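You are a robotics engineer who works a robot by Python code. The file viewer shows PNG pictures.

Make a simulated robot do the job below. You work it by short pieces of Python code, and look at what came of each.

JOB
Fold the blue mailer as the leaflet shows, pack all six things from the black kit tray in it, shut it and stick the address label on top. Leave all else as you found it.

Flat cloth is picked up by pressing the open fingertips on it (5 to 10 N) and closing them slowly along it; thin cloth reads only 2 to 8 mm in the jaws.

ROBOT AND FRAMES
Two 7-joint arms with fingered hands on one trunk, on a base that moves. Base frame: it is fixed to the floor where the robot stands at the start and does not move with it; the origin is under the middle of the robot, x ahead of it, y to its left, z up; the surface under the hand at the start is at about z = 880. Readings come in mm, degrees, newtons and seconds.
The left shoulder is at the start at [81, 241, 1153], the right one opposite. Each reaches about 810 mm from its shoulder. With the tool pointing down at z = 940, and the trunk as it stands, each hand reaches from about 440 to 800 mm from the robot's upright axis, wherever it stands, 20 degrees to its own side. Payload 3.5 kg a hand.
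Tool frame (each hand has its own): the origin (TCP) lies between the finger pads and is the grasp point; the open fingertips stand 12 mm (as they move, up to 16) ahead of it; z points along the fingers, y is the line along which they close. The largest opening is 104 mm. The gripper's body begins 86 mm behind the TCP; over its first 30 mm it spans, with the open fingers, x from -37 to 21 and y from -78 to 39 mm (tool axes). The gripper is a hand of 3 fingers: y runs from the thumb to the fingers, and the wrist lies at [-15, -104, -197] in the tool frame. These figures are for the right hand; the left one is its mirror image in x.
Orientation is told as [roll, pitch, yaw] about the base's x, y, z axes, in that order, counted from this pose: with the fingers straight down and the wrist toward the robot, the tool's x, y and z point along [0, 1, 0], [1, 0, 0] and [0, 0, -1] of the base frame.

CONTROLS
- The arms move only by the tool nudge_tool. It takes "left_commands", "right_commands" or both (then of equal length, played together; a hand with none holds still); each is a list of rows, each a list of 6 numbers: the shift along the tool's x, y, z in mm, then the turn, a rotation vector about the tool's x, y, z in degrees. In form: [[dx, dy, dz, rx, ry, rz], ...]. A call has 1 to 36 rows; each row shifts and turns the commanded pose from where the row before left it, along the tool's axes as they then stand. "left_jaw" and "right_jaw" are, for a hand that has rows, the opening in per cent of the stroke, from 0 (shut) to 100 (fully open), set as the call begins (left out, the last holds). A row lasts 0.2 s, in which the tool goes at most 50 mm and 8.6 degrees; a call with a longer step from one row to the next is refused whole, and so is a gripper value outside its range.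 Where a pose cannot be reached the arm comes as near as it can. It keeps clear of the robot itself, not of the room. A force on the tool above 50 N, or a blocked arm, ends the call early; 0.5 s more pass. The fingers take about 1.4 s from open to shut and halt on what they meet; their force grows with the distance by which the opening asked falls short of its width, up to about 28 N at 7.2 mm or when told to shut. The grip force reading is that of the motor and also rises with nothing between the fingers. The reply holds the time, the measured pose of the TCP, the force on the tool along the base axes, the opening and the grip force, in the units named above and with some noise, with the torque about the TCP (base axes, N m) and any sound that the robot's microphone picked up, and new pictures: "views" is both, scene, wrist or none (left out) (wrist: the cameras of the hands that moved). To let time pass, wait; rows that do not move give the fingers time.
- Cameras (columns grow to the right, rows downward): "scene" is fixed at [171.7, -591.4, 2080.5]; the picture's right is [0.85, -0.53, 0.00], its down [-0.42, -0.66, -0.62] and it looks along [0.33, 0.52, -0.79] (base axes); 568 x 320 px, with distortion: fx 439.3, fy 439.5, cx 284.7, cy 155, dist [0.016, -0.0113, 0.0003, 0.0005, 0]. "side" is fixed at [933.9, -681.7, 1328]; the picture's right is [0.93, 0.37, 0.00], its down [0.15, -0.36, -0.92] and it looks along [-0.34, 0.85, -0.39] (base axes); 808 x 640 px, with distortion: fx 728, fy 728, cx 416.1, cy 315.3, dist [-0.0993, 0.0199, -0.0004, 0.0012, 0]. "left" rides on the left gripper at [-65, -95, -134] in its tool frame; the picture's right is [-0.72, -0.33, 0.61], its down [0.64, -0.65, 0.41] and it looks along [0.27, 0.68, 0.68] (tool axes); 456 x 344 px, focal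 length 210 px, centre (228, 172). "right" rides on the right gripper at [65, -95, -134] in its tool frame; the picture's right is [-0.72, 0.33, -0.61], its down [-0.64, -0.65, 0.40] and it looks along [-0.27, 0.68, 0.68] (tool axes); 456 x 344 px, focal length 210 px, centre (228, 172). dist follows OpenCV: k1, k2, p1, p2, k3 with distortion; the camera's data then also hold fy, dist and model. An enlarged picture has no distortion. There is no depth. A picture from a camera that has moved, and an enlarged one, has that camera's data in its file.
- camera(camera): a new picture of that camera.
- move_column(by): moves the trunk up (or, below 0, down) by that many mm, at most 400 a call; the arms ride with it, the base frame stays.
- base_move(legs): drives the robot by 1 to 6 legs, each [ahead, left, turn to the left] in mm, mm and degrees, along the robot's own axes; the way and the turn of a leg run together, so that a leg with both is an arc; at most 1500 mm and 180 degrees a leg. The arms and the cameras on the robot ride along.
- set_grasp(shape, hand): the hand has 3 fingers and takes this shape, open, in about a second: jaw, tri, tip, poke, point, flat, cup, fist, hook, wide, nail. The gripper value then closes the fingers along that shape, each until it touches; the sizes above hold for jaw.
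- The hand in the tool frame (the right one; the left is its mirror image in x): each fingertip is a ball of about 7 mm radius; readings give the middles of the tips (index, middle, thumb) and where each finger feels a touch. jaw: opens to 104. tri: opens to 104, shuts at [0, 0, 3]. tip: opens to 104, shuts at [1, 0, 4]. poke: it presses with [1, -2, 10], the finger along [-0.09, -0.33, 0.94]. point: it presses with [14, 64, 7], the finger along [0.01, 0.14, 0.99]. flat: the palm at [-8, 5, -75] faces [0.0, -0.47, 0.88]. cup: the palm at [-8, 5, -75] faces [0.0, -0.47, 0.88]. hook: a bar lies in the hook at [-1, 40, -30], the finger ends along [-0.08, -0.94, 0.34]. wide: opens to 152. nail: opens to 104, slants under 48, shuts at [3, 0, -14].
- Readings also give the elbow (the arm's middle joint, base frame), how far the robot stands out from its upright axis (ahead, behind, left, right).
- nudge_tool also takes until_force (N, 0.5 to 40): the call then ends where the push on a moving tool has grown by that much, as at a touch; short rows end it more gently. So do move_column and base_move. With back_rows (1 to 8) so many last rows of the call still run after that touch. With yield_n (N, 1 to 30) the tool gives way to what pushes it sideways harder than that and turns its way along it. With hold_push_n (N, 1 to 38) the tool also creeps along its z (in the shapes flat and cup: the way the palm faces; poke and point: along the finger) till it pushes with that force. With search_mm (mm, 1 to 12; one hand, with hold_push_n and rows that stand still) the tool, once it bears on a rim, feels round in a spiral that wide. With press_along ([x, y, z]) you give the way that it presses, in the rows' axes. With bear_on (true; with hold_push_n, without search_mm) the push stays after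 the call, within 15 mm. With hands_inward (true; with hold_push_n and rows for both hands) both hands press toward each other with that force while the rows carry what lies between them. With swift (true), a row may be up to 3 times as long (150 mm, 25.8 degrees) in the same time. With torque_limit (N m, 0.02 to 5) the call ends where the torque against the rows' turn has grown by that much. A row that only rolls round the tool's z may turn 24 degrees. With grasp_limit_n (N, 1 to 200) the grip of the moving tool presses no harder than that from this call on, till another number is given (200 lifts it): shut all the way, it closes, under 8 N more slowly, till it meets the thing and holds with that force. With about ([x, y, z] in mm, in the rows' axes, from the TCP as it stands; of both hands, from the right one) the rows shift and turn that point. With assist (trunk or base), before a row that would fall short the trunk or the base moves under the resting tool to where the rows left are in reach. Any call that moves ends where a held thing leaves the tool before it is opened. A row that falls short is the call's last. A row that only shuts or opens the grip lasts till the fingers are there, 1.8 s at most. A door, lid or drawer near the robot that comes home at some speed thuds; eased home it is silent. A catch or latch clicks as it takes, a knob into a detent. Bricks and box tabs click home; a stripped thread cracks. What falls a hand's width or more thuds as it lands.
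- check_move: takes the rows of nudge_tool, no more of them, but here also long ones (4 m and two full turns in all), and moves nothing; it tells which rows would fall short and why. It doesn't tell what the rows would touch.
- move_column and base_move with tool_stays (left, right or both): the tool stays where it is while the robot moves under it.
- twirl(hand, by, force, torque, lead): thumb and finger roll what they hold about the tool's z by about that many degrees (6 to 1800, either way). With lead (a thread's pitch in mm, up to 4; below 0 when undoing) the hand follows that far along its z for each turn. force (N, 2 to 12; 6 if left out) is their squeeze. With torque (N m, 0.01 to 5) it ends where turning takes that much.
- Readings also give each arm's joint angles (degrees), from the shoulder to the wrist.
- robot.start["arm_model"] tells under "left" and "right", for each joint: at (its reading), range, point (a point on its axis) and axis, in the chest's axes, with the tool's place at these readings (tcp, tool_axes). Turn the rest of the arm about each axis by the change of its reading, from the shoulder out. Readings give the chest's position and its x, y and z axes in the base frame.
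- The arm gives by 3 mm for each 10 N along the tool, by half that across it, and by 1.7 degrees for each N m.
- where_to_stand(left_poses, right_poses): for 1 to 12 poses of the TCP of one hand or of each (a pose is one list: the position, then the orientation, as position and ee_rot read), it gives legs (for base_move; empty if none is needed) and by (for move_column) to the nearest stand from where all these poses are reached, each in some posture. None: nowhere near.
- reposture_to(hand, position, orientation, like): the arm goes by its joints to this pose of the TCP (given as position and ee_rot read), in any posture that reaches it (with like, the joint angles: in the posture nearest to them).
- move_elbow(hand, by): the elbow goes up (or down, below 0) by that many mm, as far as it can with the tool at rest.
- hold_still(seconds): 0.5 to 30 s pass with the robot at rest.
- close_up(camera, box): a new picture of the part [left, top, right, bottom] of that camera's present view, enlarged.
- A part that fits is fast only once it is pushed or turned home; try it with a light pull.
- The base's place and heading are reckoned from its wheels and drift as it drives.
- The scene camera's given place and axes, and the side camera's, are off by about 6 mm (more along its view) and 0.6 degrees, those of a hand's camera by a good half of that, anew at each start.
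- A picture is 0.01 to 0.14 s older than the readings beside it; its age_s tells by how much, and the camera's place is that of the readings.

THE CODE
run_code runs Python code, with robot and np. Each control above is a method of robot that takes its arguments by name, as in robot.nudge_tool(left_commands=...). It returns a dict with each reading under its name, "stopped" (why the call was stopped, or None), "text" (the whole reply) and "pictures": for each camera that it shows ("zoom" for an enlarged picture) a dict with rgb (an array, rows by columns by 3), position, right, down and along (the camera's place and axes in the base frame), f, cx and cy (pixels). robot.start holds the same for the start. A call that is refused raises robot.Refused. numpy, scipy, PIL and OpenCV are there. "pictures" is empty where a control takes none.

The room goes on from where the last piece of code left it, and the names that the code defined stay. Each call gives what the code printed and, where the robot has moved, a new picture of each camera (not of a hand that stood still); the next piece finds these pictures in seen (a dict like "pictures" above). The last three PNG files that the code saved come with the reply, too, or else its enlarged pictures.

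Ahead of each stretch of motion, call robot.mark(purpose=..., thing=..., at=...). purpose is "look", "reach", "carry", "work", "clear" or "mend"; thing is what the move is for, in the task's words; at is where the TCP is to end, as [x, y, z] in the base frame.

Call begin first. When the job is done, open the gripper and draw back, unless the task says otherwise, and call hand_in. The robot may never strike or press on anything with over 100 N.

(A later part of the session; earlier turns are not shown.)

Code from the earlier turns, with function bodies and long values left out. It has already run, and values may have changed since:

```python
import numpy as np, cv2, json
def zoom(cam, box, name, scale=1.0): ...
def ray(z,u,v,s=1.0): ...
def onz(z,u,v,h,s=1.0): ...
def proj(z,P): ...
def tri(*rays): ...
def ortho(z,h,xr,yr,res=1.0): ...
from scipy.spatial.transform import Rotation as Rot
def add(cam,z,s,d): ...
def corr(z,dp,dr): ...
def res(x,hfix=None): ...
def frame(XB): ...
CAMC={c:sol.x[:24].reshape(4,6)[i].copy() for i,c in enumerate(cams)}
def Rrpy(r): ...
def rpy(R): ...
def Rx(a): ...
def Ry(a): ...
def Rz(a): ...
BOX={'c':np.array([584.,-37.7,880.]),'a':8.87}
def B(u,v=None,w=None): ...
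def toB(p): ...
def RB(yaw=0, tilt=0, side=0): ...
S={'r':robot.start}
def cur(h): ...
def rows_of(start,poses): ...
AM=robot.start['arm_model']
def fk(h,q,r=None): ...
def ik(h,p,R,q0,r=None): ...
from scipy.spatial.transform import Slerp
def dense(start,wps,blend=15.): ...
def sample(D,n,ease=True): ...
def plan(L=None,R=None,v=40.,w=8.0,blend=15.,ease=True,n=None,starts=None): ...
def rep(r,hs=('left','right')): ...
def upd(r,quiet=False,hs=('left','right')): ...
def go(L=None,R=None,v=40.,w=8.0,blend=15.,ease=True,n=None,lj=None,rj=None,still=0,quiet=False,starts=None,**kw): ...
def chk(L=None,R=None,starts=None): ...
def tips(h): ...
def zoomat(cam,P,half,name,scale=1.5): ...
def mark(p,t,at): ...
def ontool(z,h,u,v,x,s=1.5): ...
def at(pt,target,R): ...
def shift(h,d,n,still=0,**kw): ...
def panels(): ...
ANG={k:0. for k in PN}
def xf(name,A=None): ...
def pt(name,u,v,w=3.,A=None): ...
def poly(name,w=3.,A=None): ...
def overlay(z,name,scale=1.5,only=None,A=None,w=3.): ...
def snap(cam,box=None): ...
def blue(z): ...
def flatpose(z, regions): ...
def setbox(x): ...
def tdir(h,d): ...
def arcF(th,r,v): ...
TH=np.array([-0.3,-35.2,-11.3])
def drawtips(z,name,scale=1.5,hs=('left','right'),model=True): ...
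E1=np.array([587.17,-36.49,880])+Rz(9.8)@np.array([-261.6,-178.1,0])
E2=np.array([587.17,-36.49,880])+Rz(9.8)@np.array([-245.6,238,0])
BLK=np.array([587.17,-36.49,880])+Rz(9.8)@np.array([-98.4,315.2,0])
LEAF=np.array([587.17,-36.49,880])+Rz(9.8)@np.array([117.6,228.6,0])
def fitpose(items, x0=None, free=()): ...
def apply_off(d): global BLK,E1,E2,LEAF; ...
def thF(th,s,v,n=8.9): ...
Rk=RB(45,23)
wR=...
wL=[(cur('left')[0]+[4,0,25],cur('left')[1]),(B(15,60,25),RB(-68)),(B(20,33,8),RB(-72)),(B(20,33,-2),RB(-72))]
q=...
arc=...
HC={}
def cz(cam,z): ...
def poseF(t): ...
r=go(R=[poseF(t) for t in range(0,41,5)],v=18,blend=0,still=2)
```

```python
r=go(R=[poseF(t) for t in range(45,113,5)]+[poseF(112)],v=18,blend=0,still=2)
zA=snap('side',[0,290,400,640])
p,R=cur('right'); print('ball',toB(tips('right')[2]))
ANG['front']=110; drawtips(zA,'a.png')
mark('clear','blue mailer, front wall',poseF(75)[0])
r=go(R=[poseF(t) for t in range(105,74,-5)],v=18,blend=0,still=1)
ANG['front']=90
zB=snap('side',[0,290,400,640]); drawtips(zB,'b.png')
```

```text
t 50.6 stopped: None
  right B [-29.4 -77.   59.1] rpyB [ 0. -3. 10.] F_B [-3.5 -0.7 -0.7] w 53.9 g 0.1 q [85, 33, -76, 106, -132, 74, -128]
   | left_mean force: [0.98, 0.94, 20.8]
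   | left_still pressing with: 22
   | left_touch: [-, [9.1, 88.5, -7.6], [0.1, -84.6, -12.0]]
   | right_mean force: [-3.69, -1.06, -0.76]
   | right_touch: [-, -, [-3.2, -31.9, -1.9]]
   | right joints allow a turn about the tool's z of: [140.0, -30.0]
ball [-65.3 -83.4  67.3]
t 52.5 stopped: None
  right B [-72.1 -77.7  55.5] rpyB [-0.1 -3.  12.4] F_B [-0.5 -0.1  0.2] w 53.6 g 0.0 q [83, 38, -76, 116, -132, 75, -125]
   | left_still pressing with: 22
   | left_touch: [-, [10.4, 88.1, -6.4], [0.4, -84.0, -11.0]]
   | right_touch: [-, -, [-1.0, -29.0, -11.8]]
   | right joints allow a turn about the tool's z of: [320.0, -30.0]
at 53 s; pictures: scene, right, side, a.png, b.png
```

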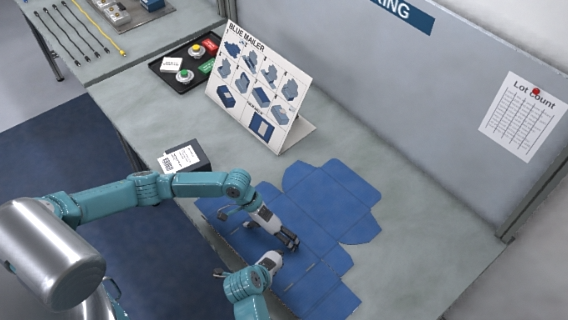

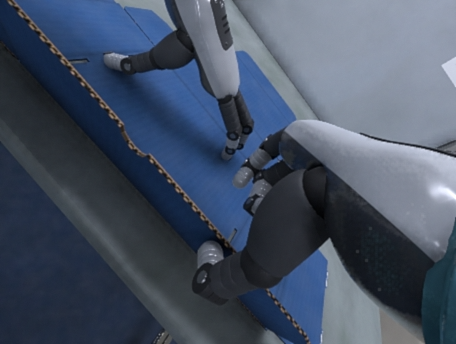

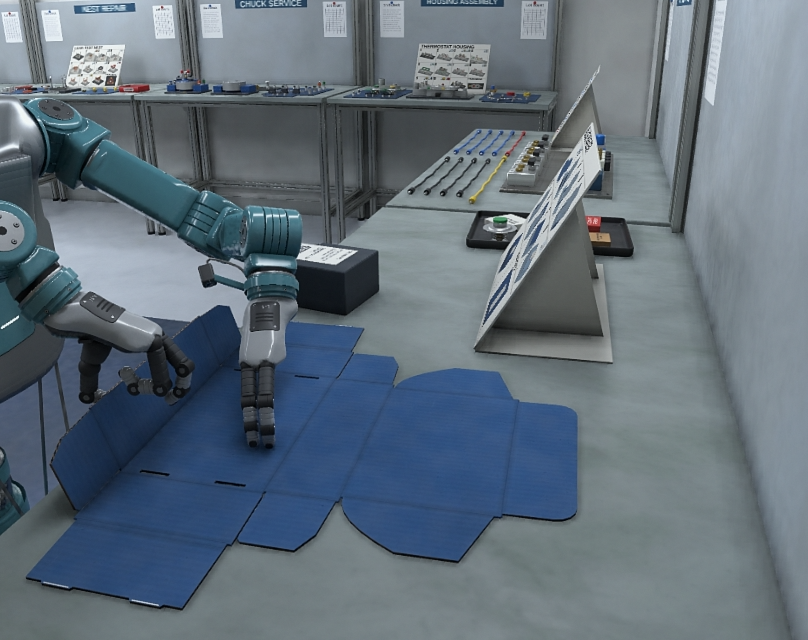

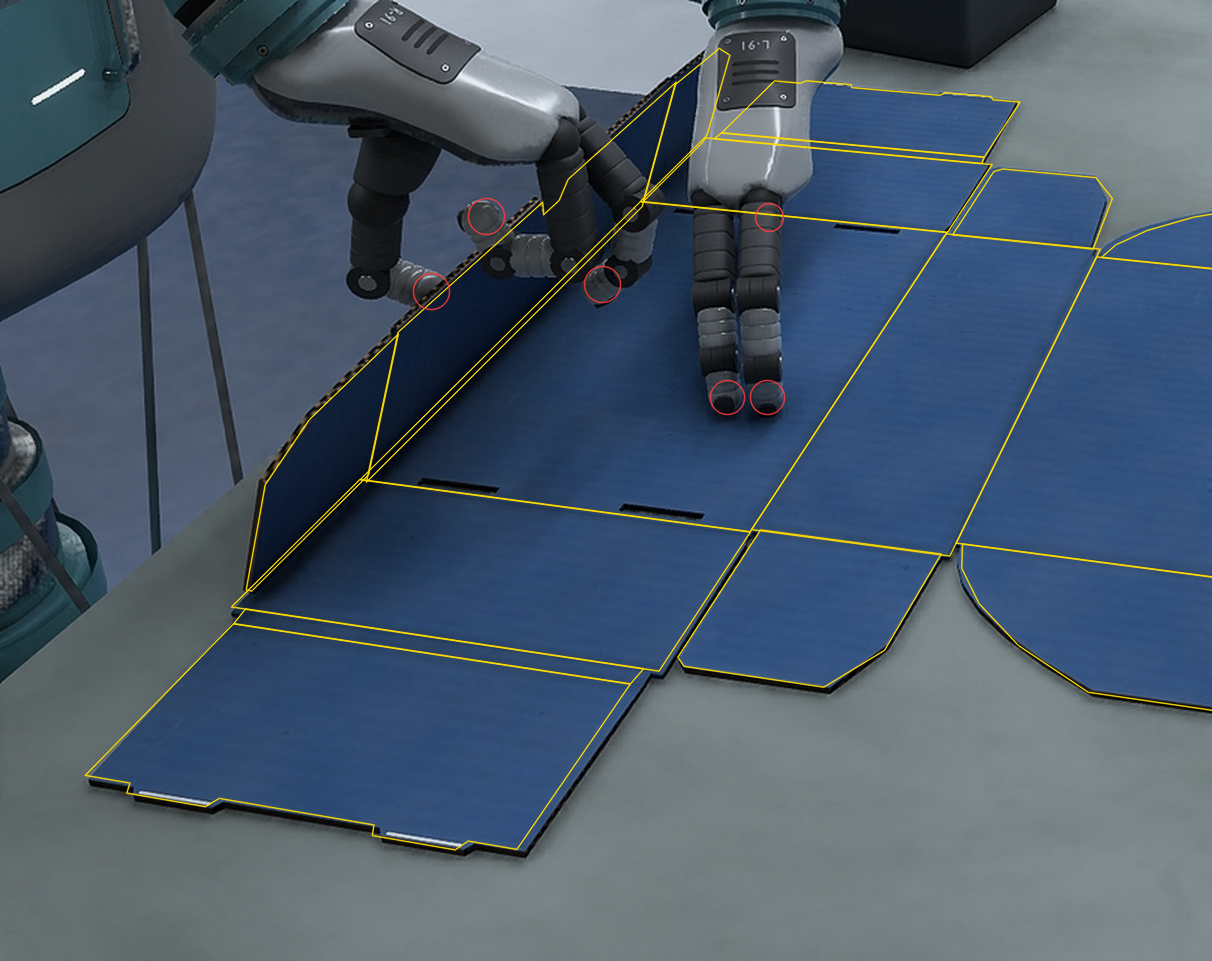

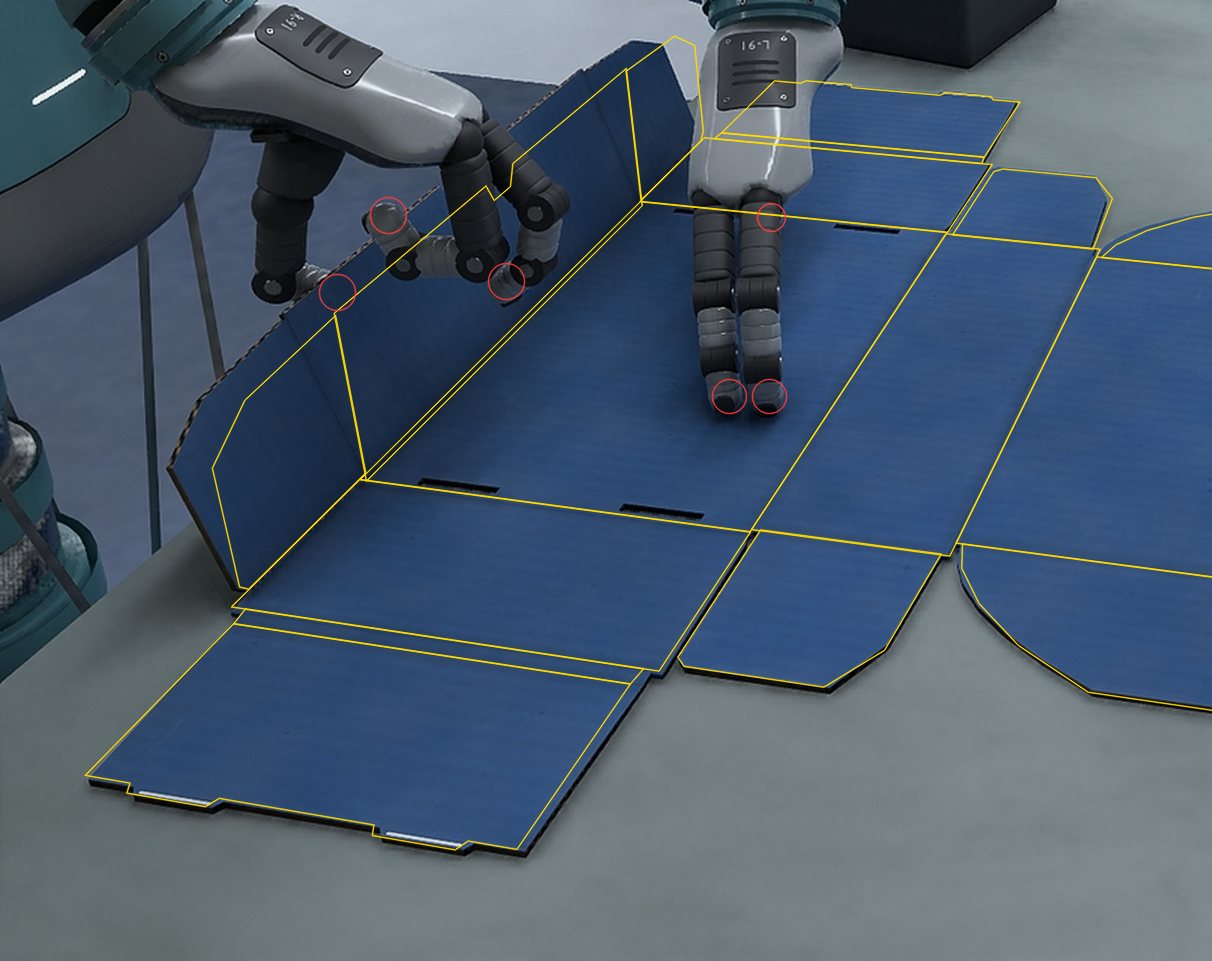

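```python
def poseF2(t): return at(TH,thF(t,67,-85,np.interp(t,[100,125],[8.9,10.5])),RB(np.interp(t,[75,120],[10,-8]),3))
mark('work','blue mailer, front wall',poseF2(132)[0])
r=go(R=[poseF2(t) for t in range(80,133,4)],v=22,blend=0,still=2)
zA=snap('side',[0,290,400,640]); ANG['front']=130; drawtips(zA,'a.png')
mark('clear','blue mailer, front wall',poseF2(76)[0])
r=go(R=[poseF2(t) for t in range(128,75,-4)],v=22,blend=0,still=1)
ANG['front']=88
zB=snap('side',[0,290,400,640]); drawtips(zB,'b.png')
```

```text
t 54.0 stopped: None
  right B [-10.2 -91.1  48.9] rpyB [ 0.3 -2.6 -8.2] F_B [-4.9  0.9  1.6] w 54.0 g 0.1 q [84, 28, -77, 101, -139, 83, -112]
   | left_mean force: [1.5, -0.3, 20.88]
   | left_still pressing with: 22
   | left_touch: [-, [8.7, 86.9, -6.3], [-0.3, -84.1, -11.3]]
   | right_mean force: [-4.68, -0.28, 1.51]
   | right_touch: [-, -, [-2.3, -33.0, -1.5]]
   | right joints allow a turn about the tool's z of: [110.0, -40.0]
t 55.4 stopped: None
  right B [-73.5 -80.3  53.8] rpyB [-0.4 -3.2  9.5] F_B [-0.8  0.   0.5] w 54.2 g 0.2 q [83, 37, -77, 117, -134, 77, -121]
   | left_still pressing with: 22
   | left_touch: [-, [9.3, 86.9, -6.1], [0.0, -83.8, -10.7]]
   | right joints allow a turn about the tool's z of: [310.0, -30.0]
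at 55 s; pictures: scene, right, side, a.png, b.png
```

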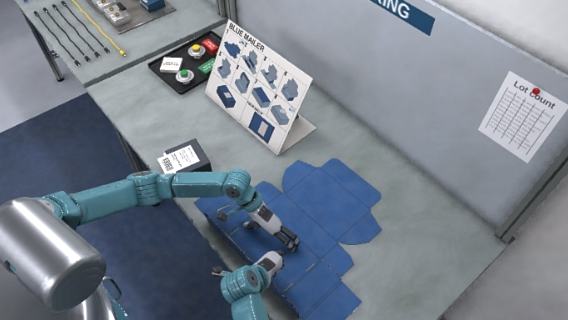

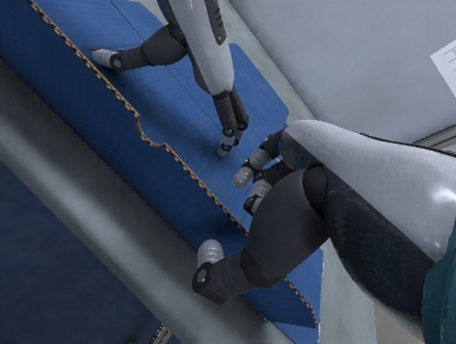

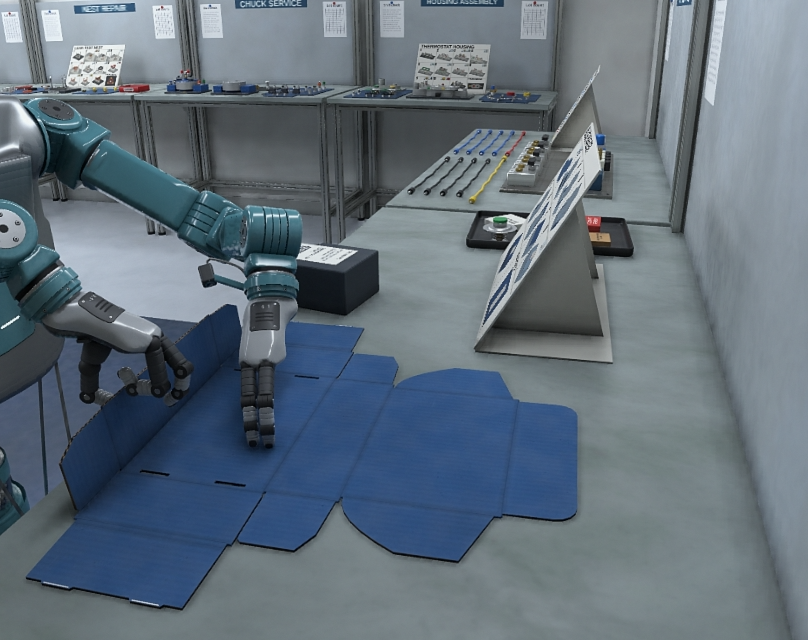

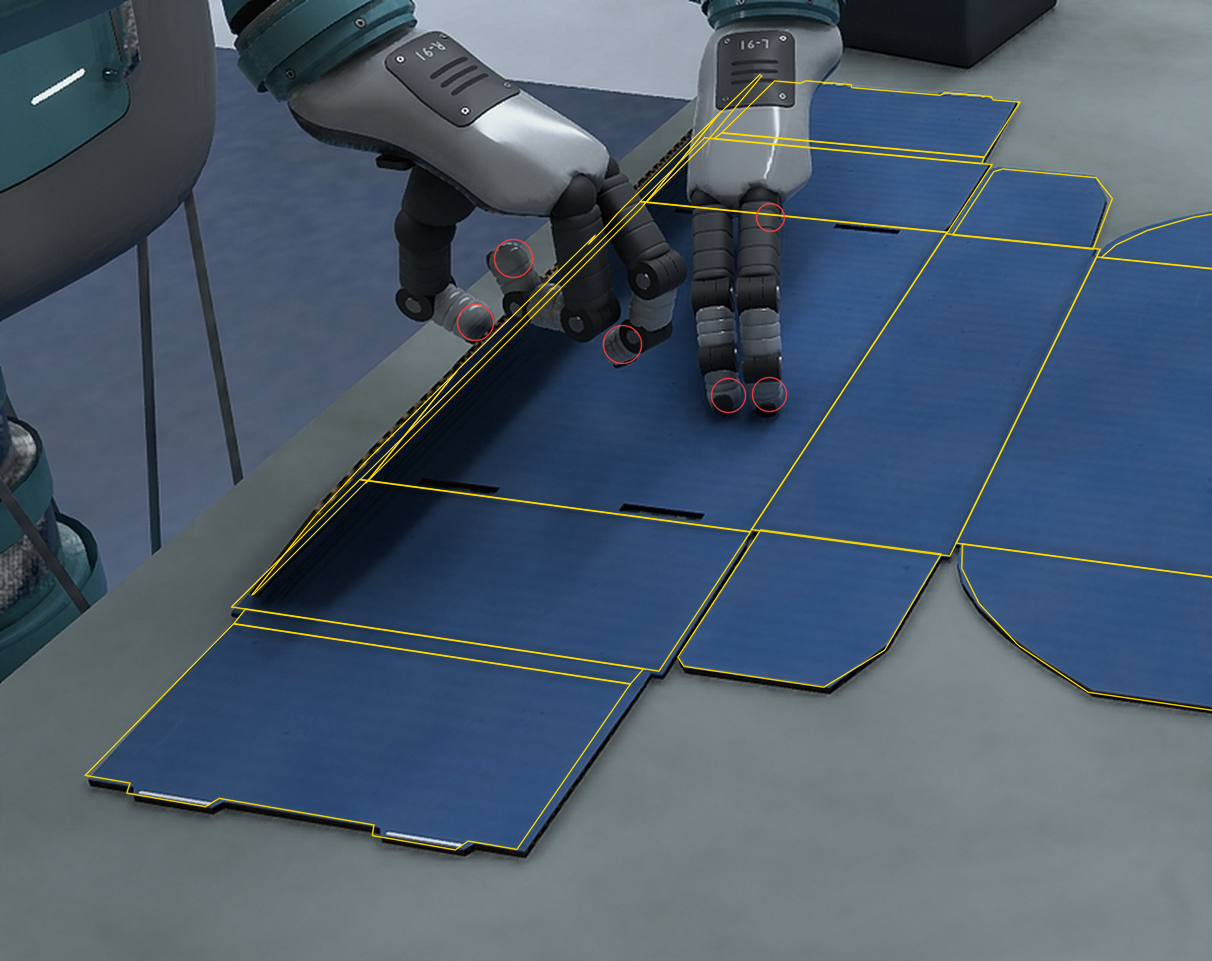

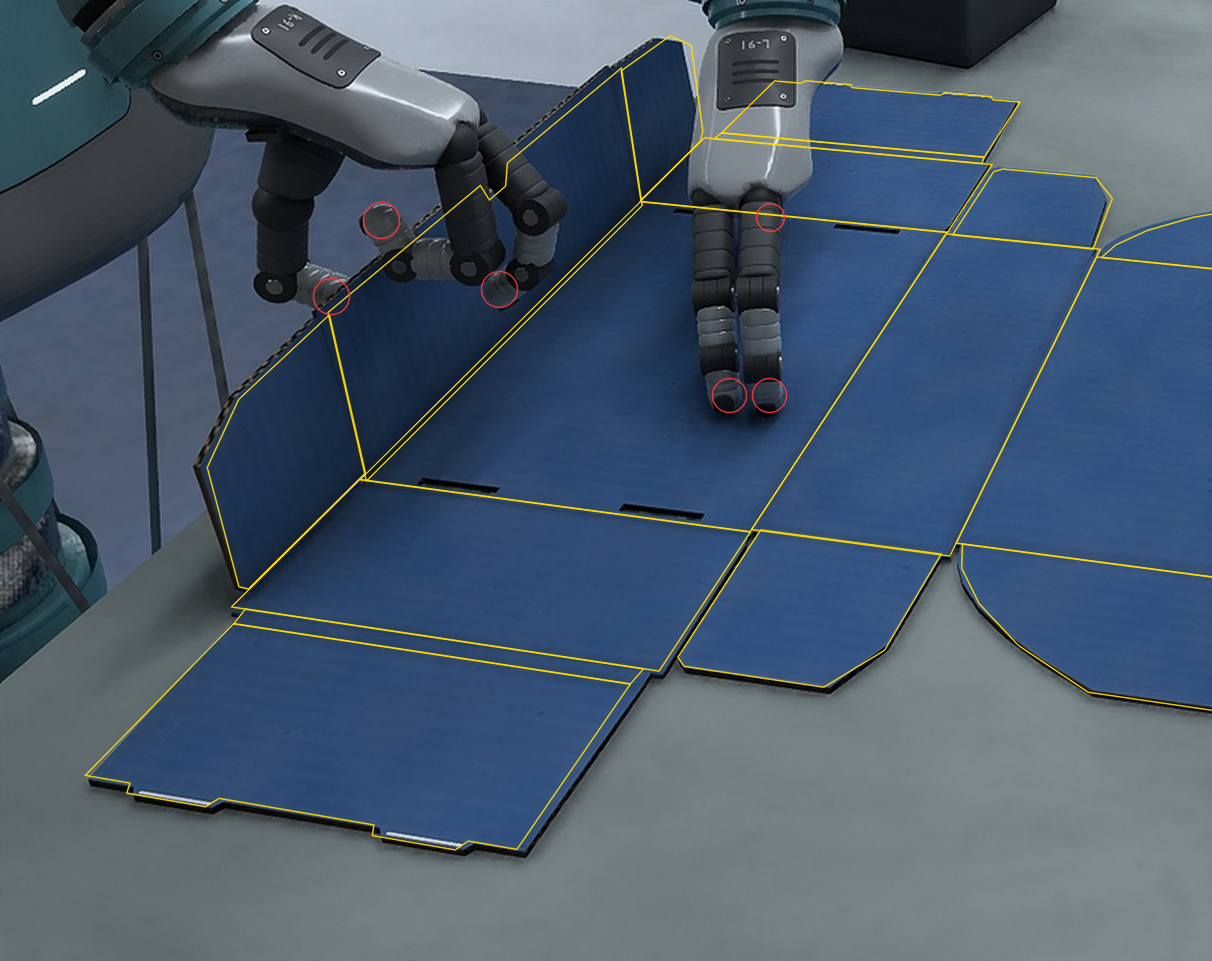

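```python
ANG['front']=86
def stance(x,y,hd,r=None):
    r=dict(r or S['r']); bx,by,bh=r['robot x, y, heading']; Rr=Rz(hd-bh)
    r['chest position']=(np.array([x,y,0])+Rr@(np.array(r['chest position'])-[bx,by,0])).tolist()
    r['chest axes']=(np.array(r['chest axes'])@Rr.T).tolist(); r['robot x, y, heading']=[x,y,hd]; return r
def reach(h,poses,r=None,q=None,show=True):
    q=np.array(q if q is not None else S['r'][h+'_joint angles'],float); rg=np.array(AM[h]['range']); out=[]
    for t in poses:
        best=None
        for q0 in (q,np.clip(q+[0,10,15,10,0,0,0],rg[:,0],rg[:,1])):
            a,e=ik(h,*t,q0,r)
            if best is None or e<best[1]-0.3: best=(a,e)
            if e<0.3: break
        q,e=best; out.append(e)
        if show: print('  ',h,np.round(q).astype(int).tolist(),'err %.1f'%e,'margin %.0f'%np.minimum(q-rg[:,0],rg[:,1]-q).min())
    return out
BOX0=dict(BOX)
BOX['c']=np.array([472.,-135,880]); BOX['a']=8.
FT=np.array([0,106,-19.])
def lidp(th,L,v,n=9.):
    a=np.radians(th); return B(82.5+L*np.cos(a)+n*np.sin(a),v,1.5+L*np.sin(a)-n*np.cos(a))
PR=[at(FT,B(200,-200,9),RB(60,10)),at(FT,B(215,-160,9),RB(60,10)),at(FT,lidp(45,135,-158,18),RB(70,20)),at(FT,lidp(90,135,-155),RB(75,20)),at(FT,lidp(127,135,-155),RB(75,15))]
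PL=[(B(-86,-95,64),RB(0)),(B(-86,-95,104),RB(0)),(B(0,20,-5),RB(-80)),(B(0,235,0),RB(-5))]
for st in((-112,-81,0),(-30,-180,0),(-30,-200,8),(-60,-210,8)):
    print(st); r_=stance(*st); reach('right',PR,r_); reach('left',PL,r_)
BOX.update(BOX0)
```

```text
(-112, -81, 0)
   right [92, 19, -144, 11, -164, -54, -100] err 73.7 margin 0
   right [92, 16, -144, 11, -163, -52, -98] err 72.7 margin 1
   right [95, 19, -140, 11, -160, -63, -105] err 79.6 margin 4
   right [100, 23, -141, 11, -164, -84, -103] err 34.2 margin 0
   right [105, 30, -147, 25, -164, -89, -107] err 10.7 margin 0
   left [77, -23, -65, 67, 17, -104, 75] err 0.0 margin 0
   left [84, -23, -65, 66, 24, -106, 76] err 0.0 margin 0
   left [68, 3, -47, 65, 60, -75, -30] err 0.0 margin 26
   left [41, 17, -25, 110, 12, -99, 31] err 0.0 margin 16
(-30, -180, 0)
   right [92, 14, -145, 12, -164, -65, -94] err 9.5 margin 0
   right [92, 9, -146, 11, -164, -62, -91] err 11.3 margin 0
   right [95, 13, -142, 11, -159, -73, -99] err 17.2 margin 5
   right [119, 30, -145, 59, -164, -62, -105] err 0.0 margin 0
   right [124, 44, -147, 84, -164, -51, -113] err 33.2 margin 0
   left [85, 0, -80, 108, 41, -115, 101] err 0.0 margin 0
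   left [93, -1, -79, 108, 50, -115, 103] err 0.0 margin 0
   left [69, 34, -63, 100, 75, -66, -16] err 0.0 margin 44
   left [48, 64, -48, 130, 39, -78, 60] err 0.0 margin 14
(-30, -200, 8)
   right [103, 30, -147, 39, -164, -53, -98] err 0.6 margin 0
   right [102, 24, -147, 37, -164, -51, -95] err 0.0 margin 0
   right [100, 25, -141, 27, -161, -70, -101] err 0.0 margin 3
   right [123, 44, -147, 70, -164, -57, -108] err 13.3 margin 0
   right [124, 57, -147, 89, -164, -50, -116] err 54.7 margin 0
   left [78, -7, -76, 104, 32, -115, 89] err 0.0 margin 0
   left [87, -7, -75, 104, 42, -115, 93] err 0.0 margin 0
   left [66, 21, -56, 91, 73, -73, -25] err 0.0 margin 42
   left [40, 42, -31, 121, 33, -89, 38] err 0.0 margin 23
(-60, -210, 8)
   right [91, 20, -144, 12, -164, -65, -93] err 6.0 margin 0
   right [92, 16, -145, 11, -163, -61, -90] err 8.5 margin 1
   right [95, 19, -141, 11, -159, -72, -98] err 13.9 margin 5
   right [120, 38, -147, 61, -164, -60, -104] err 2.5 margin 0
   right [124, 51, -147, 83, -164, -51, -113] err 42.3 margin 0
   left [71, -8, -67, 100, 21, -115, 75] err 0.0 margin 0
   left [82, -7, -70, 100, 34, -115, 82] err 0.0 margin 0
   left [64, 16, -48, 82, 69, -79, -33] err 0.0 margin 36
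   left [38, 31, -21, 114, 28, -92, 25] err 0.0 margin 23
at 55 s; pictures: none, as the robot has not moved
```

```python
def fkJ(h,q,r):
    m=AM[h]; R=np.eye(3); t=np.zeros(3); pts=[];axs=[]
    for i in range(7):
        p=np.array(m['point'][i]); a=np.array(m['axis'][i]); a=a/np.linalg.norm(a)
        pts.append(R@p+t); axs.append(R@a)
        th=np.radians(q[i]-m['at'][i]); K=np.array([[0,-a[2],a[1]],[a[2],0,-a[0]],[-a[1],a[0],0]])
        Ri=np.eye(3)+np.sin(th)*K+(1-np.cos(th))*K@K
        t=t+R@(p-Ri@p); R=R@Ri
    C=np.array(r['chest axes']).T; c=np.array(r['chest position'])
    P=c+C@(R@np.array(m['tcp'])+t); pts=c+np.array(pts)@C.T; axs=np.array(axs)@C.T
    J=np.vstack([np.cross(axs,P-pts).T,200*axs.T])
    return P,C@R@np.array(m['tool_axes']).T,pts,J
def ikp(h,p,R,q,r,it=12):
    rg=np.radians(AM[h]['range']); q=np.radians(q); mid=rg.mean(1); half=(rg[:,1]-rg[:,0])/2
    for i in range(it):
        P,A,pts,J=fkJ(h,np.degrees(q),r); e=np.r_[p-P,200*Rot.from_matrix(R@A.T).as_rotvec()]
        x=(q-mid)/half; W=np.diag(1/(1+30*np.abs(x)**12)); Jp=W@J.T@np.linalg.inv(J@W@J.T+np.eye(6)*60)
        dq=Jp@e+((np.eye(7)-Jp@J)@(-0.05*x**7) if i<3 else 0)
        q=np.clip(q+np.clip(dq,-.2,.2),rg[:,0],rg[:,1])
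        if i>3 and np.linalg.norm(e)<0.3: break
    return np.degrees(q),np.linalg.norm(e),pts
def follow(h,wps,r=None,q=None,start=None,show=True):
    r=r or S['r']; q=np.array(q if q is not None else r[h+'_joint angles'],float); rg=np.array(AM[h]['range'])
    a=start or fkJ(h,q,r)[:2]; a=(a[0],Rot.from_matrix(a[1]).as_matrix()); worst=0
    for t in wps:
        D=dense(a,[t],0); em=0;mm=999
        for p,R in sample(D,max(1,len(D[0])//50),False):
            q,e,pts=ikp(h,p,R,q,r); em=max(em,e); mm=min(mm,np.minimum(q-rg[:,0],rg[:,1]-q).min())
        a=t; worst=max(worst,em)
        if show: print('  ',h,np.round(q).astype(int).tolist(),'err %.1f'%em,'margin %.0f'%mm,'elbowB',np.round(toB(pts[3])))
    return q,worst
BOX['c']=np.array([472.,-135,880]); BOX['a']=8.
PR=[(B(20,-300,110),RB(60,-5))]+PR[-5:]
for st in((-30,-180,0),(-30,-200,8),(-30,-160,0),(-50,-200,0)):
    print(st); r_=stance(*st); follow('right',PR,r_); follow('left',PL,r_)
BOX.update(BOX0)
```

```text
(-30, -180, 0)
   right [76, 42, -53, 82, -96, 86, -172] err 157.8 margin 0 elbowB [-291. -475.  242.]
   right [76, 34, -53, 56, -96, 59, -172] err 319.7 margin 0 elbowB [-242. -432.  233.]
   right [76, 26, -53, 55, -96, 59, -172] err 295.8 margin 0 elbowB [-221. -406.  229.]
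   right [76, 34, -53, 62, -96, 59, -172] err 335.9 margin 0 elbowB [-254. -444.  235.]
   right [76, 34, -53, 78, -96, 59, -172] err 311.9 margin 0 elbowB [-261. -451.  236.]
   right [68, 37, -53, 95, -93, 59, -172] err 219.5 margin 0 elbowB [-282. -462.  211.]
   left [101, 0, -94, 108, 56, -102, 113] err 0.0 margin 12 elbowB [-97. 183. 280.]
   left [109, 1, -93, 108, 64, -100, 113] err 0.0 margin 15 elbowB [-101.  184.  322.]
   left [94, 38, -98, 100, 91, -43, -12] err 0.0 margin 18 elbowB [-118.  375.  245.]
   left [87, 70, -93, 130, 42, -67, 74] err 0.0 margin 14 elbowB [-229.  504.  245.]
(-30, -200, 8)
   right [69, 53, -37, 92, -93, 90, -172] err 133.3 margin 0 elbowB [-254. -479.  220.]
   right [66, 35, -37, 58, -95, 72, -172] err 292.8 margin 0 elbowB [-213. -439.  208.]
   right [66, 28, -37, 54, -95, 71, -172] err 288.3 margin 0 elbowB [-191. -410.  199.]
   right [66, 28, -37, 54, -95, 71, -172] err 278.7 margin 0 elbowB [-191. -410.  199.]
   right [64, 28, -37, 84, -95, 71, -172] err 242.4 margin 0 elbowB [-193. -410.  191.]
   right [53, 44, -37, 103, -93, 71, -172] err 213.6 margin 0 elbowB [-263. -473.  180.]
   left [96, -4, -89, 104, 51, -102, 104] err 0.0 margin 12 elbowB [-130.  193.  254.]
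   left [104, -4, -88, 104, 59, -101, 105] err 0.0 margin 14 elbowB [-130.  193.  298.]
   left [88, 28, -89, 91, 93, -50, -22] err 0.0 margin 18 elbowB [-153.  360.  219.]
   left [84, 60, -87, 121, 44, -67, 66] err 0.0 margin 23 elbowB [-257.  491.  228.]
(-30, -160, 0)
   right [74, 43, -50, 80, -96, 87, -172] err 169.8 margin 0 elbowB [-298. -461.  239.]
   right [74, 36, -50, 54, -96, 60, -172] err 331.4 margin 0 elbowB [-246. -418.  228.]
   right [74, 27, -50, 54, -96, 60, -172] err 305.4 margin 0 elbowB [-225. -394.  223.]
   right [74, 36, -50, 60, -96, 59, -172] err 355.5 margin 0 elbowB [-262. -433.  231.]
   right [74, 36, -50, 76, -95, 59, -172] err 325.1 margin 0 elbowB [-270. -440.  233.]
   right [71, 41, -50, 95, -93, 59, -172] err 235.8 margin 0 elbowB [-292. -455.  229.]
   left [101, -3, -93, 104, 56, -102, 112] err 0.0 margin 12 elbowB [-100.  184.  278.]
   left [109, -3, -92, 104, 64, -100, 112] err 0.0 margin 15 elbowB [-103.  185.  321.]
   left [94, 34, -98, 99, 89, -43, -9] err 0.0 margin 18 elbowB [-109.  379.  244.]
   left [87, 66, -93, 130, 41, -70, 77] err 0.0 margin 14 elbowB [-211.  513.  241.]
(-50, -200, 0)
   right [79, 38, -57, 76, -95, 83, -172] err 158.9 margin 0 elbowB [-290. -475.  248.]
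   right [78, 33, -57, 51, -95, 55, -172] err 312.5 margin 0 elbowB [-242. -423.  240.]
   right [78, 23, -57, 50, -95, 55, -172] err 284.1 margin 0 elbowB [-220. -390.  237.]
   right [78, 32, -57, 56, -95, 55, -172] err 324.9 margin 0 elbowB [-250. -435.  241.]
   right [78, 38, -57, 78, -95, 55, -172] err 337.8 margin 0 elbowB [-298. -481.  248.]
   right [55, 34, -34, 85, -91, 81, -172] err 246.4 margin 0 elbowB [-311. -469.  168.]
   left [98, 5, -91, 108, 53, -102, 108] err 0.0 margin 12 elbowB [-116.  190.  266.]
   left [106, 5, -91, 108, 61, -101, 108] err 0.0 margin 14 elbowB [-117.  190.  309.]
   left [90, 39, -92, 95, 94, -47, -20] err 0.0 margin 18 elbowB [-145.  364.  232.]
   left [85, 71, -90, 124, 44, -64, 68] err 0.0 margin 20 elbowB [-255.  489.  243.]
at 55 s; pictures: none, as the robot has not moved
```

```python
BOX['c']=np.array([472.,-135,880]); BOX['a']=8.
for st in((-30,-180,0),(-30,-200,8),(-50,-200,0),(-50,-210,8)):
    print(st); r_=stance(*st)
    q0,e=ik('right',*PR[0],[68,25,-55,80,40,-50,-10],r_); print(q0,e)
    follow('right',PR[1:],r_,q0)
BOX.update(BOX0)
```

```text
(-30, -180, 0)
[ 76.   40.9 -41.3  81.3  85.4 -92.3 -36. ] 0.0106619189345907
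   right [84, 13, -37, 9, 87, -72, -87] err 10.3 margin 7 elbowB [-180. -322.  207.]
   right [83, 10, -38, 11, 86, -68, -83] err 13.0 margin 9 elbowB [-168. -290.  221.]
   right [84, 13, -33, 16, 91, -79, -88] err 18.8 margin 3 elbowB [-172. -311.  232.]
   right [70, 29, -30, 59, 97, -88, -66] err 5.4 margin 9 elbowB [-231. -390.  162.]
   right [56, 42, -28, 89, 99, -85, -53] err 0.0 margin 28 elbowB [-300. -439.  131.]
(-30, -200, 8)
[ 70.4  54.2 -38.7  92.1  89.6 -88.8 -29.9] 0.009456255778509207
   right [70, 31, -37, 40, 90, -72, -70] err 0.0 margin 29 elbowB [-183. -375.  162.]
   right [72, 26, -38, 37, 88, -69, -68] err 0.0 margin 35 elbowB [-170. -351.  165.]
   right [79, 25, -34, 27, 96, -81, -83] err 0.0 margin 25 elbowB [-157. -347.  196.]
   right [62, 42, -29, 73, 103, -82, -60] err 0.0 margin 33 elbowB [-228. -429.  152.]
   right [47, 55, -24, 99, 104, -77, -50] err 0.0 margin 34 elbowB [-296. -477.  146.]
(-50, -200, 0)
[ 78.3  35.7 -42.2  75.6  82.6 -92.2 -37. ] 0.0117980659123704
   right [80, 13, -36, 18, 84, -68, -81] err 21.5 margin 9 elbowB [-195. -320.  217.]
   right [83, 8, -37, 13, 84, -64, -81] err 24.4 margin 11 elbowB [-192. -304.  211.]
   right [85, 11, -33, 13, 90, -75, -88] err 60.6 margin 11 elbowB [-184. -297.  264.]
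   right [74, 23, -31, 51, 94, -88, -69] err 16.5 margin 0 elbowB [-234. -384.  175.]
   right [59, 37, -29, 84, 96, -85, -53] err 0.0 margin 28 elbowB [-300. -438.  131.]
(-50, -210, 8)
[ 72.7  49.7 -39.3  86.5  87.  -90.  -31.6] 0.009578900156069735
   right [80, 22, -36, 16, 88, -72, -82] err 0.3 margin 14 elbowB [-171. -339.  200.]
   right [82, 16, -37, 11, 87, -69, -82] err 2.6 margin 9 elbowB [-161. -311.  209.]
   right [86, 19, -32, 11, 93, -80, -90] err 8.6 margin 9 elbowB [-162. -327.  225.]
   right [65, 37, -28, 66, 99, -85, -62] err 0.0 margin 27 elbowB [-230. -416.  155.]
   right [50, 50, -24, 94, 101, -80, -50] err 0.0 margin 32 elbowB [-296. -466.  137.]
at 55 s; pictures: none, as the robot has not moved
```

```python
pR,RRc=cur('right'); pL,RLc=cur('left')
mark('clear','blue mailer, front wall',B(-70,-190,150))
go(L=[(pL+[0,0,40],RLc),(B(-75,40,125),RB(-30))],R=[(pR+[0,0,50],RRc),(B(-70,-190,150),RB(10))],v=42,blend=12,lj=28,quiet=True)
mark('reach','blue mailer, lid',B(150,-300,100))
r=upd(robot.base_move(legs=[[72,-128,9]])); print(r['robot x, y, heading'])
upd(robot.set_grasp(shape='flat',hand='right'),quiet=True); print(S['r']['right_fingertips'],S['r']['left_fingertips'])
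tS=at(FT,B(200,-300,90),RB(58,5))
q1,e=ik('right',*tS,[70,31,-37,40,90,-72,-70]); print(q1,e)
q0=np.array(S['r']['right_joint angles'])
for s in np.linspace(0,1,6):
    P,A,pts,J=fkJ('right',q0+(q1-q0)*s,S['r']); print(toB(P),toB(P+A@FT))
```

```text
t 59.8 stopped: None
  left B [-11.2 -25.3 113. ] rpyB [  0.5   1.5 -21.9] F_B [ 1.1 -0.3 -1.2] w 40.6 g 0.0 q [74, 17, -53, 113, 42, -105, 49]
  right B [  28.5 -250.2  149. ] rpyB [ 0.1  0.1 18.7] F_B [-0.4 -0.  -0.5] w 53.8 g 0.1 q [93, 51, -67, 111, -111, 79, -142]
[-31.1, -209.0, 8.8]
[[9.7, 95.1, -22.6], [-11.2, 103.5, -15.9], [50.2, 51.3, -45.9]] [[-5.9, 28.0, 4.4], [10.4, 28.3, 3.8], [-0.3, -28.5, 2.8]]
[ 83.5  32.1 -40.1  34.8  86.4 -82.3 -66.1] 0.00696419223340955
[  28.2 -249.3  147.8] [ 128.7 -215.4  166.5]
[  49.7 -129.7  282.5] [ 157.2 -125.3  286.9]
[ 159.6 -224.6  459.2] [ 256.1 -225.7  411.5]
[ 272.7 -448.8  408.9] [ 338.8 -401.5  338.4]
[ 261.  -517.6  174.7] [ 310.8 -426.4  146.6]
[ 144.9 -388.1   61.8] [ 200. -300.   90.]
at 61 s; pictures: scene, right, left, side
```

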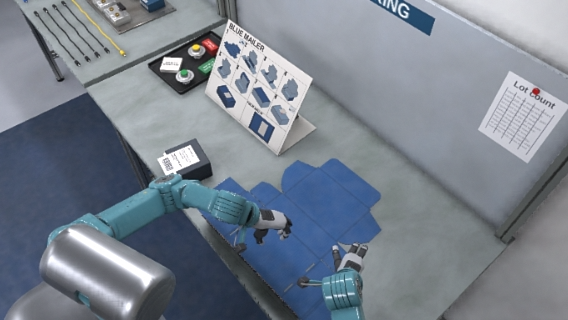

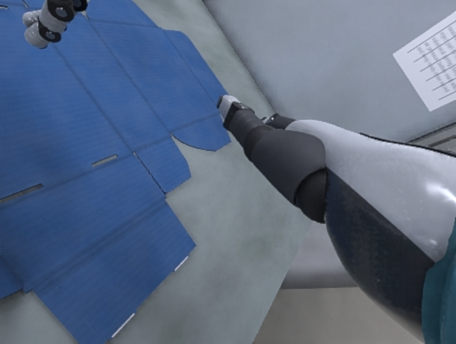

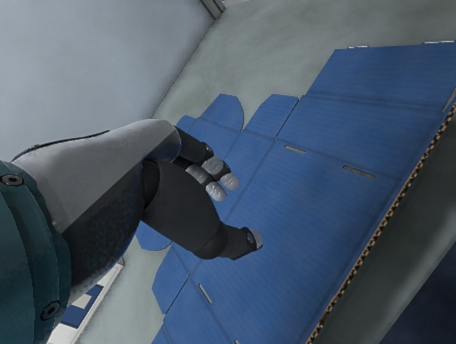

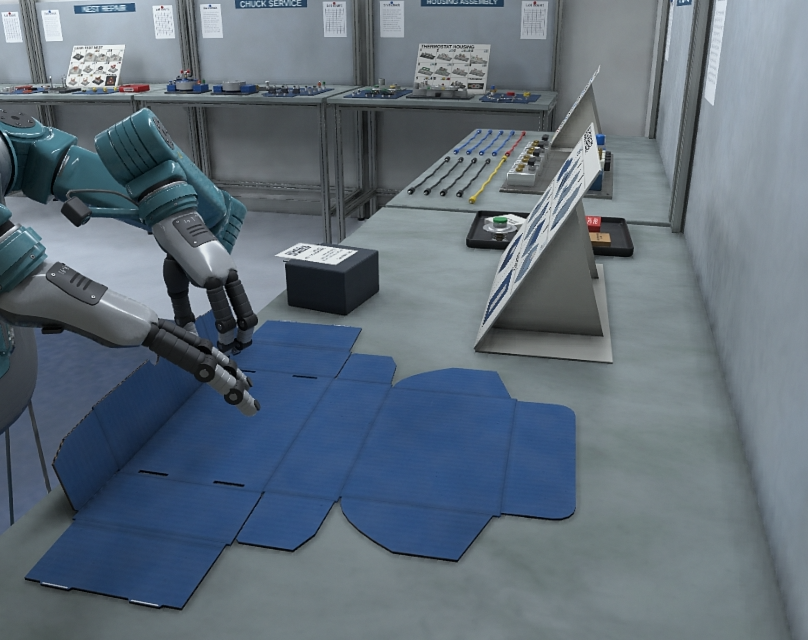

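```python
tS=at(FT,B(190,-310,85),RB(58,5))
q1,e=ik('right',*tS,[70,31,-37,40,90,-72,-70])
mark('reach','blue mailer, lid',tS[0])
try:
    r=upd(robot.reposture_to(hand='right',position=[float(x) for x in tS[0]],orientation=[float(x) for x in rpy(tS[1])],like=[float(x) for x in q1]))
except robot.Refused as ex: print('refused',ex)
ANG['front']=78
drawtips(snap('side',[0,290,400,640]),'a.png')
drawtips(snap('scene',[200,170,400,320]),'b.png',2)
drawtips(snap('left'),'c.png',2.5,hs=['left'])
```

```text
t 65.3 stopped: stopped (right hand): the force on the tool passed its limit at 52 N (the readings are from after the stop); the commanded pose is now the measured one
  left B [-14.9 -23.2 113. ] rpyB [  0.5   1.4 -22. ] F_B [ 0.  -0.4  0.3] w 40.6 g 0.0 q [74, 17, -53, 113, 42, -105, 49]
  right B [ 194.1 -461.5   87.6] rpyB [-59.6  64.3  59.8] F_B [-1.2 -7.8 43.9] w 96.3 g 0.1 q [79, 30, -58, 63, 26, -79, -84]
   | right_touch: [[10.2, 97.7, -16.0], [-12.6, 105.1, -8.9], -]
   | stops so far: 1, the hardest at 52 N
   | stopped (right hand): the force on the tool passed its limit at 52 N (the readings are from after the stop); the commanded pose is now the measured one
at 65 s; hardest force stop 52 N; pictures: scene, right, left, side, a.png, b.png, c.png
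```

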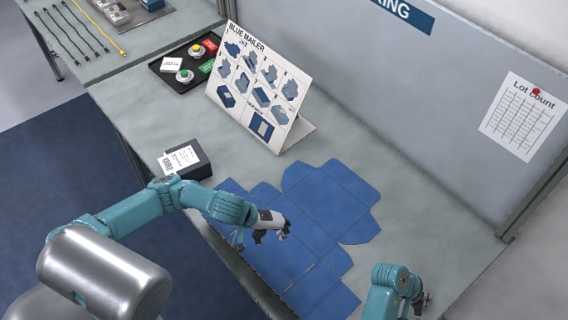

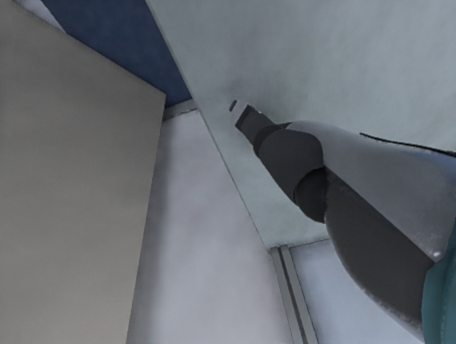

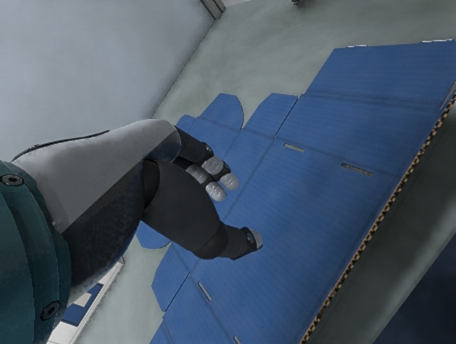

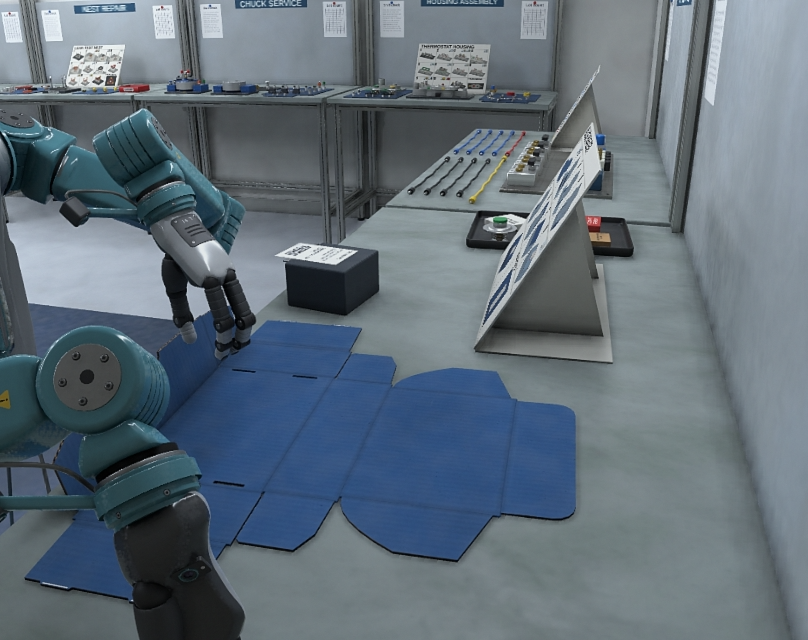

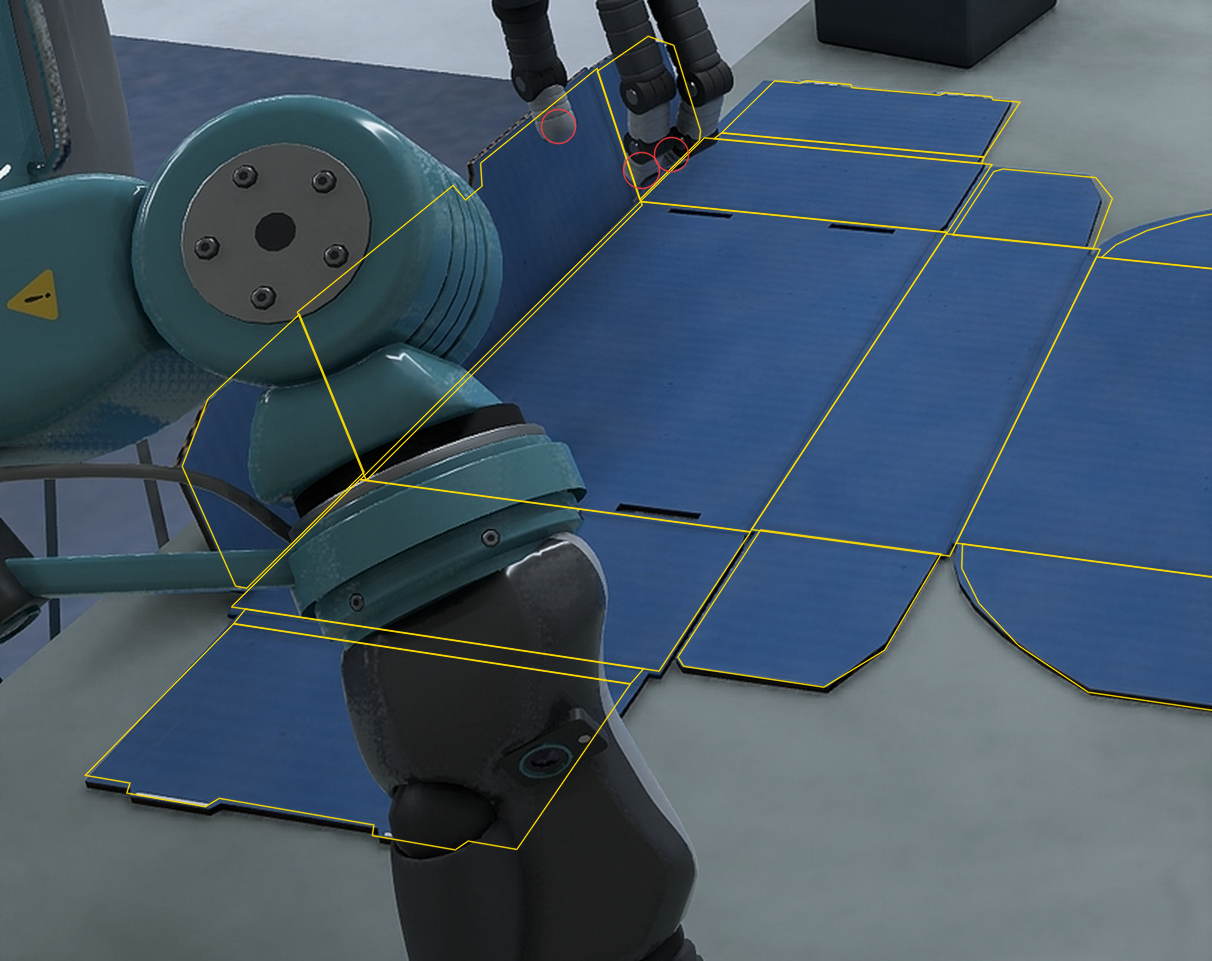

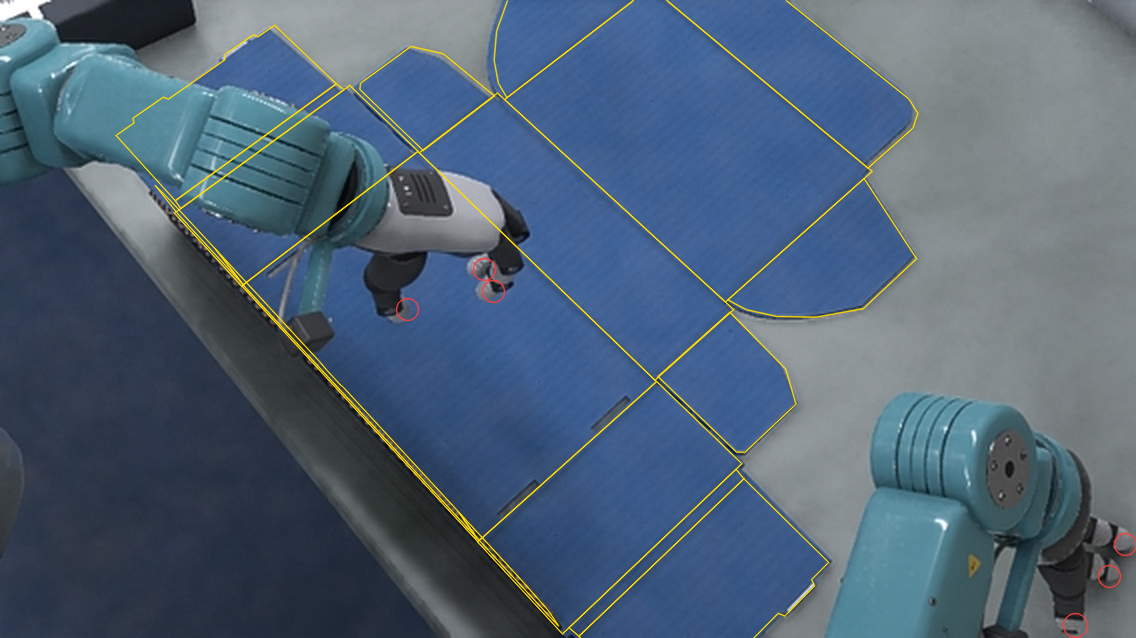

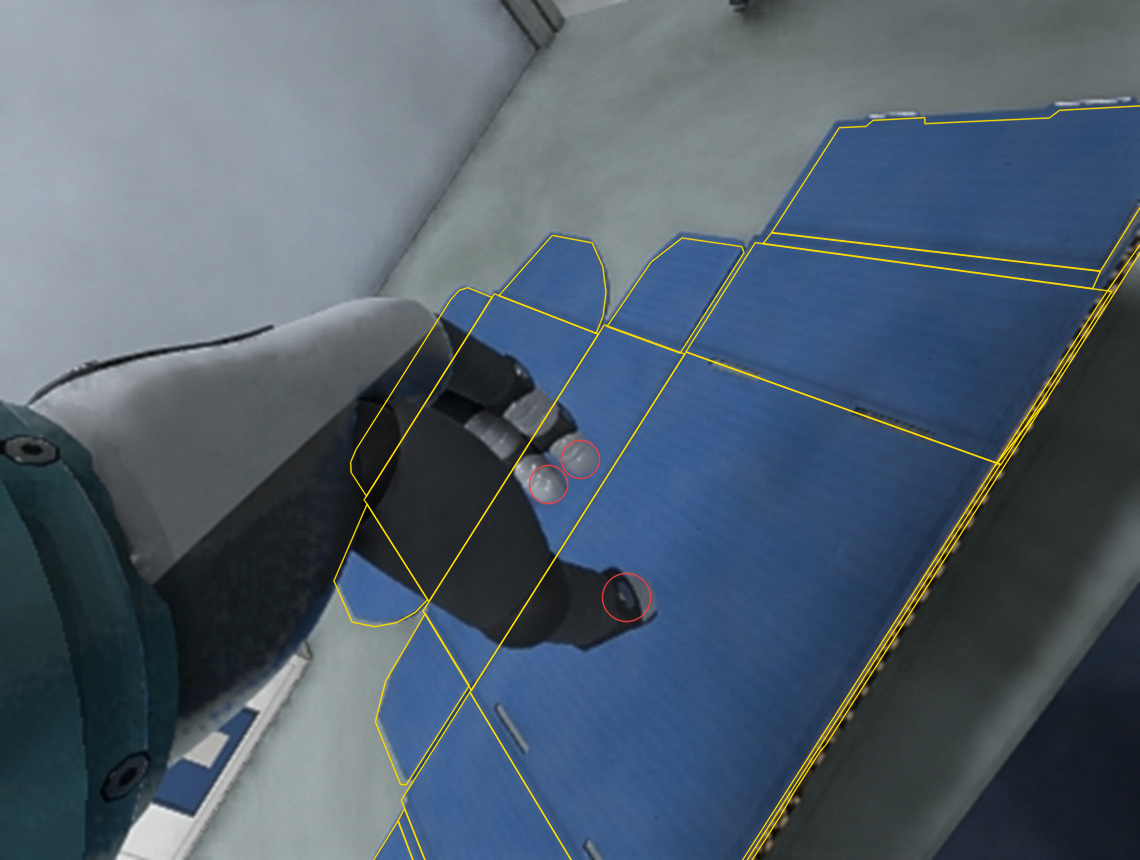

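```python
FT=np.array([-11.2,103.5,-15.9])
pR,RRc=cur('right'); print(toB(tips('right')))
tS=at(FT,B(190,-300,70),RB(58,5))
w1=(pR+[0,0,45],RRc)
Rm=Slerp([0,1],Rot.from_matrix([RRc,tS[1]]))(0.5).as_matrix()
w2=at(FT,B(200,-375,65),Rm)
follow('right',[w1,w2,tS])
D=dense(cur('right'),[w1,w2,tS],10); print([round(toB(p+R@FT)[2]) for p,R in sample(D,12)])
mark('mend','right hand, off the bench',tS[0])
go(R=[w1,w2,tS],v=40,blend=10)
print(S['r']['right_fingertips'],S['r']['robot x, y, heading'])
```

```text
[[ 199.6 -415.6    7.9]
 [ 223.5 -410.1    8.6]
 [ 147.4 -420.5   31.9]]
   right [84, 31, -57, 64, 27, -84, -87] err 0.0 margin 31 elbowB [-176. -422.  215.]
   right [87, 30, -42, 44, 53, -87, -82] err 0.0 margin 28 elbowB [-173. -425.  239.]
   right [73, 32, -26, 47, 77, -85, -62] err 0.0 margin 27 elbowB [-195. -439.  183.]
[20, 47, 49, 53, 57, 63, 66, 68, 69, 70, 70, 70]
t 68.8 stopped: None
  right B [ 124.2 -382.1   24.3] rpyB [ 1.5 -1.5 58.9] F_B [-0.4  0.5 -0.3] w 0.0 g 0.0 q [72, 28, -19, 44, 67, -89, -64]
   | right joints allow a turn about the tool's z of: [160.0, -10.0]
   | stops so far: 1, the hardest at 52 N
[[10.9, 94.4, -21.2], [-11.1, 104.0, -16.1], [39.5, 55.8, -48.0]] [-30.8, -209.5, 8.8]
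at 69 s; pictures: scene, right, left, side
```

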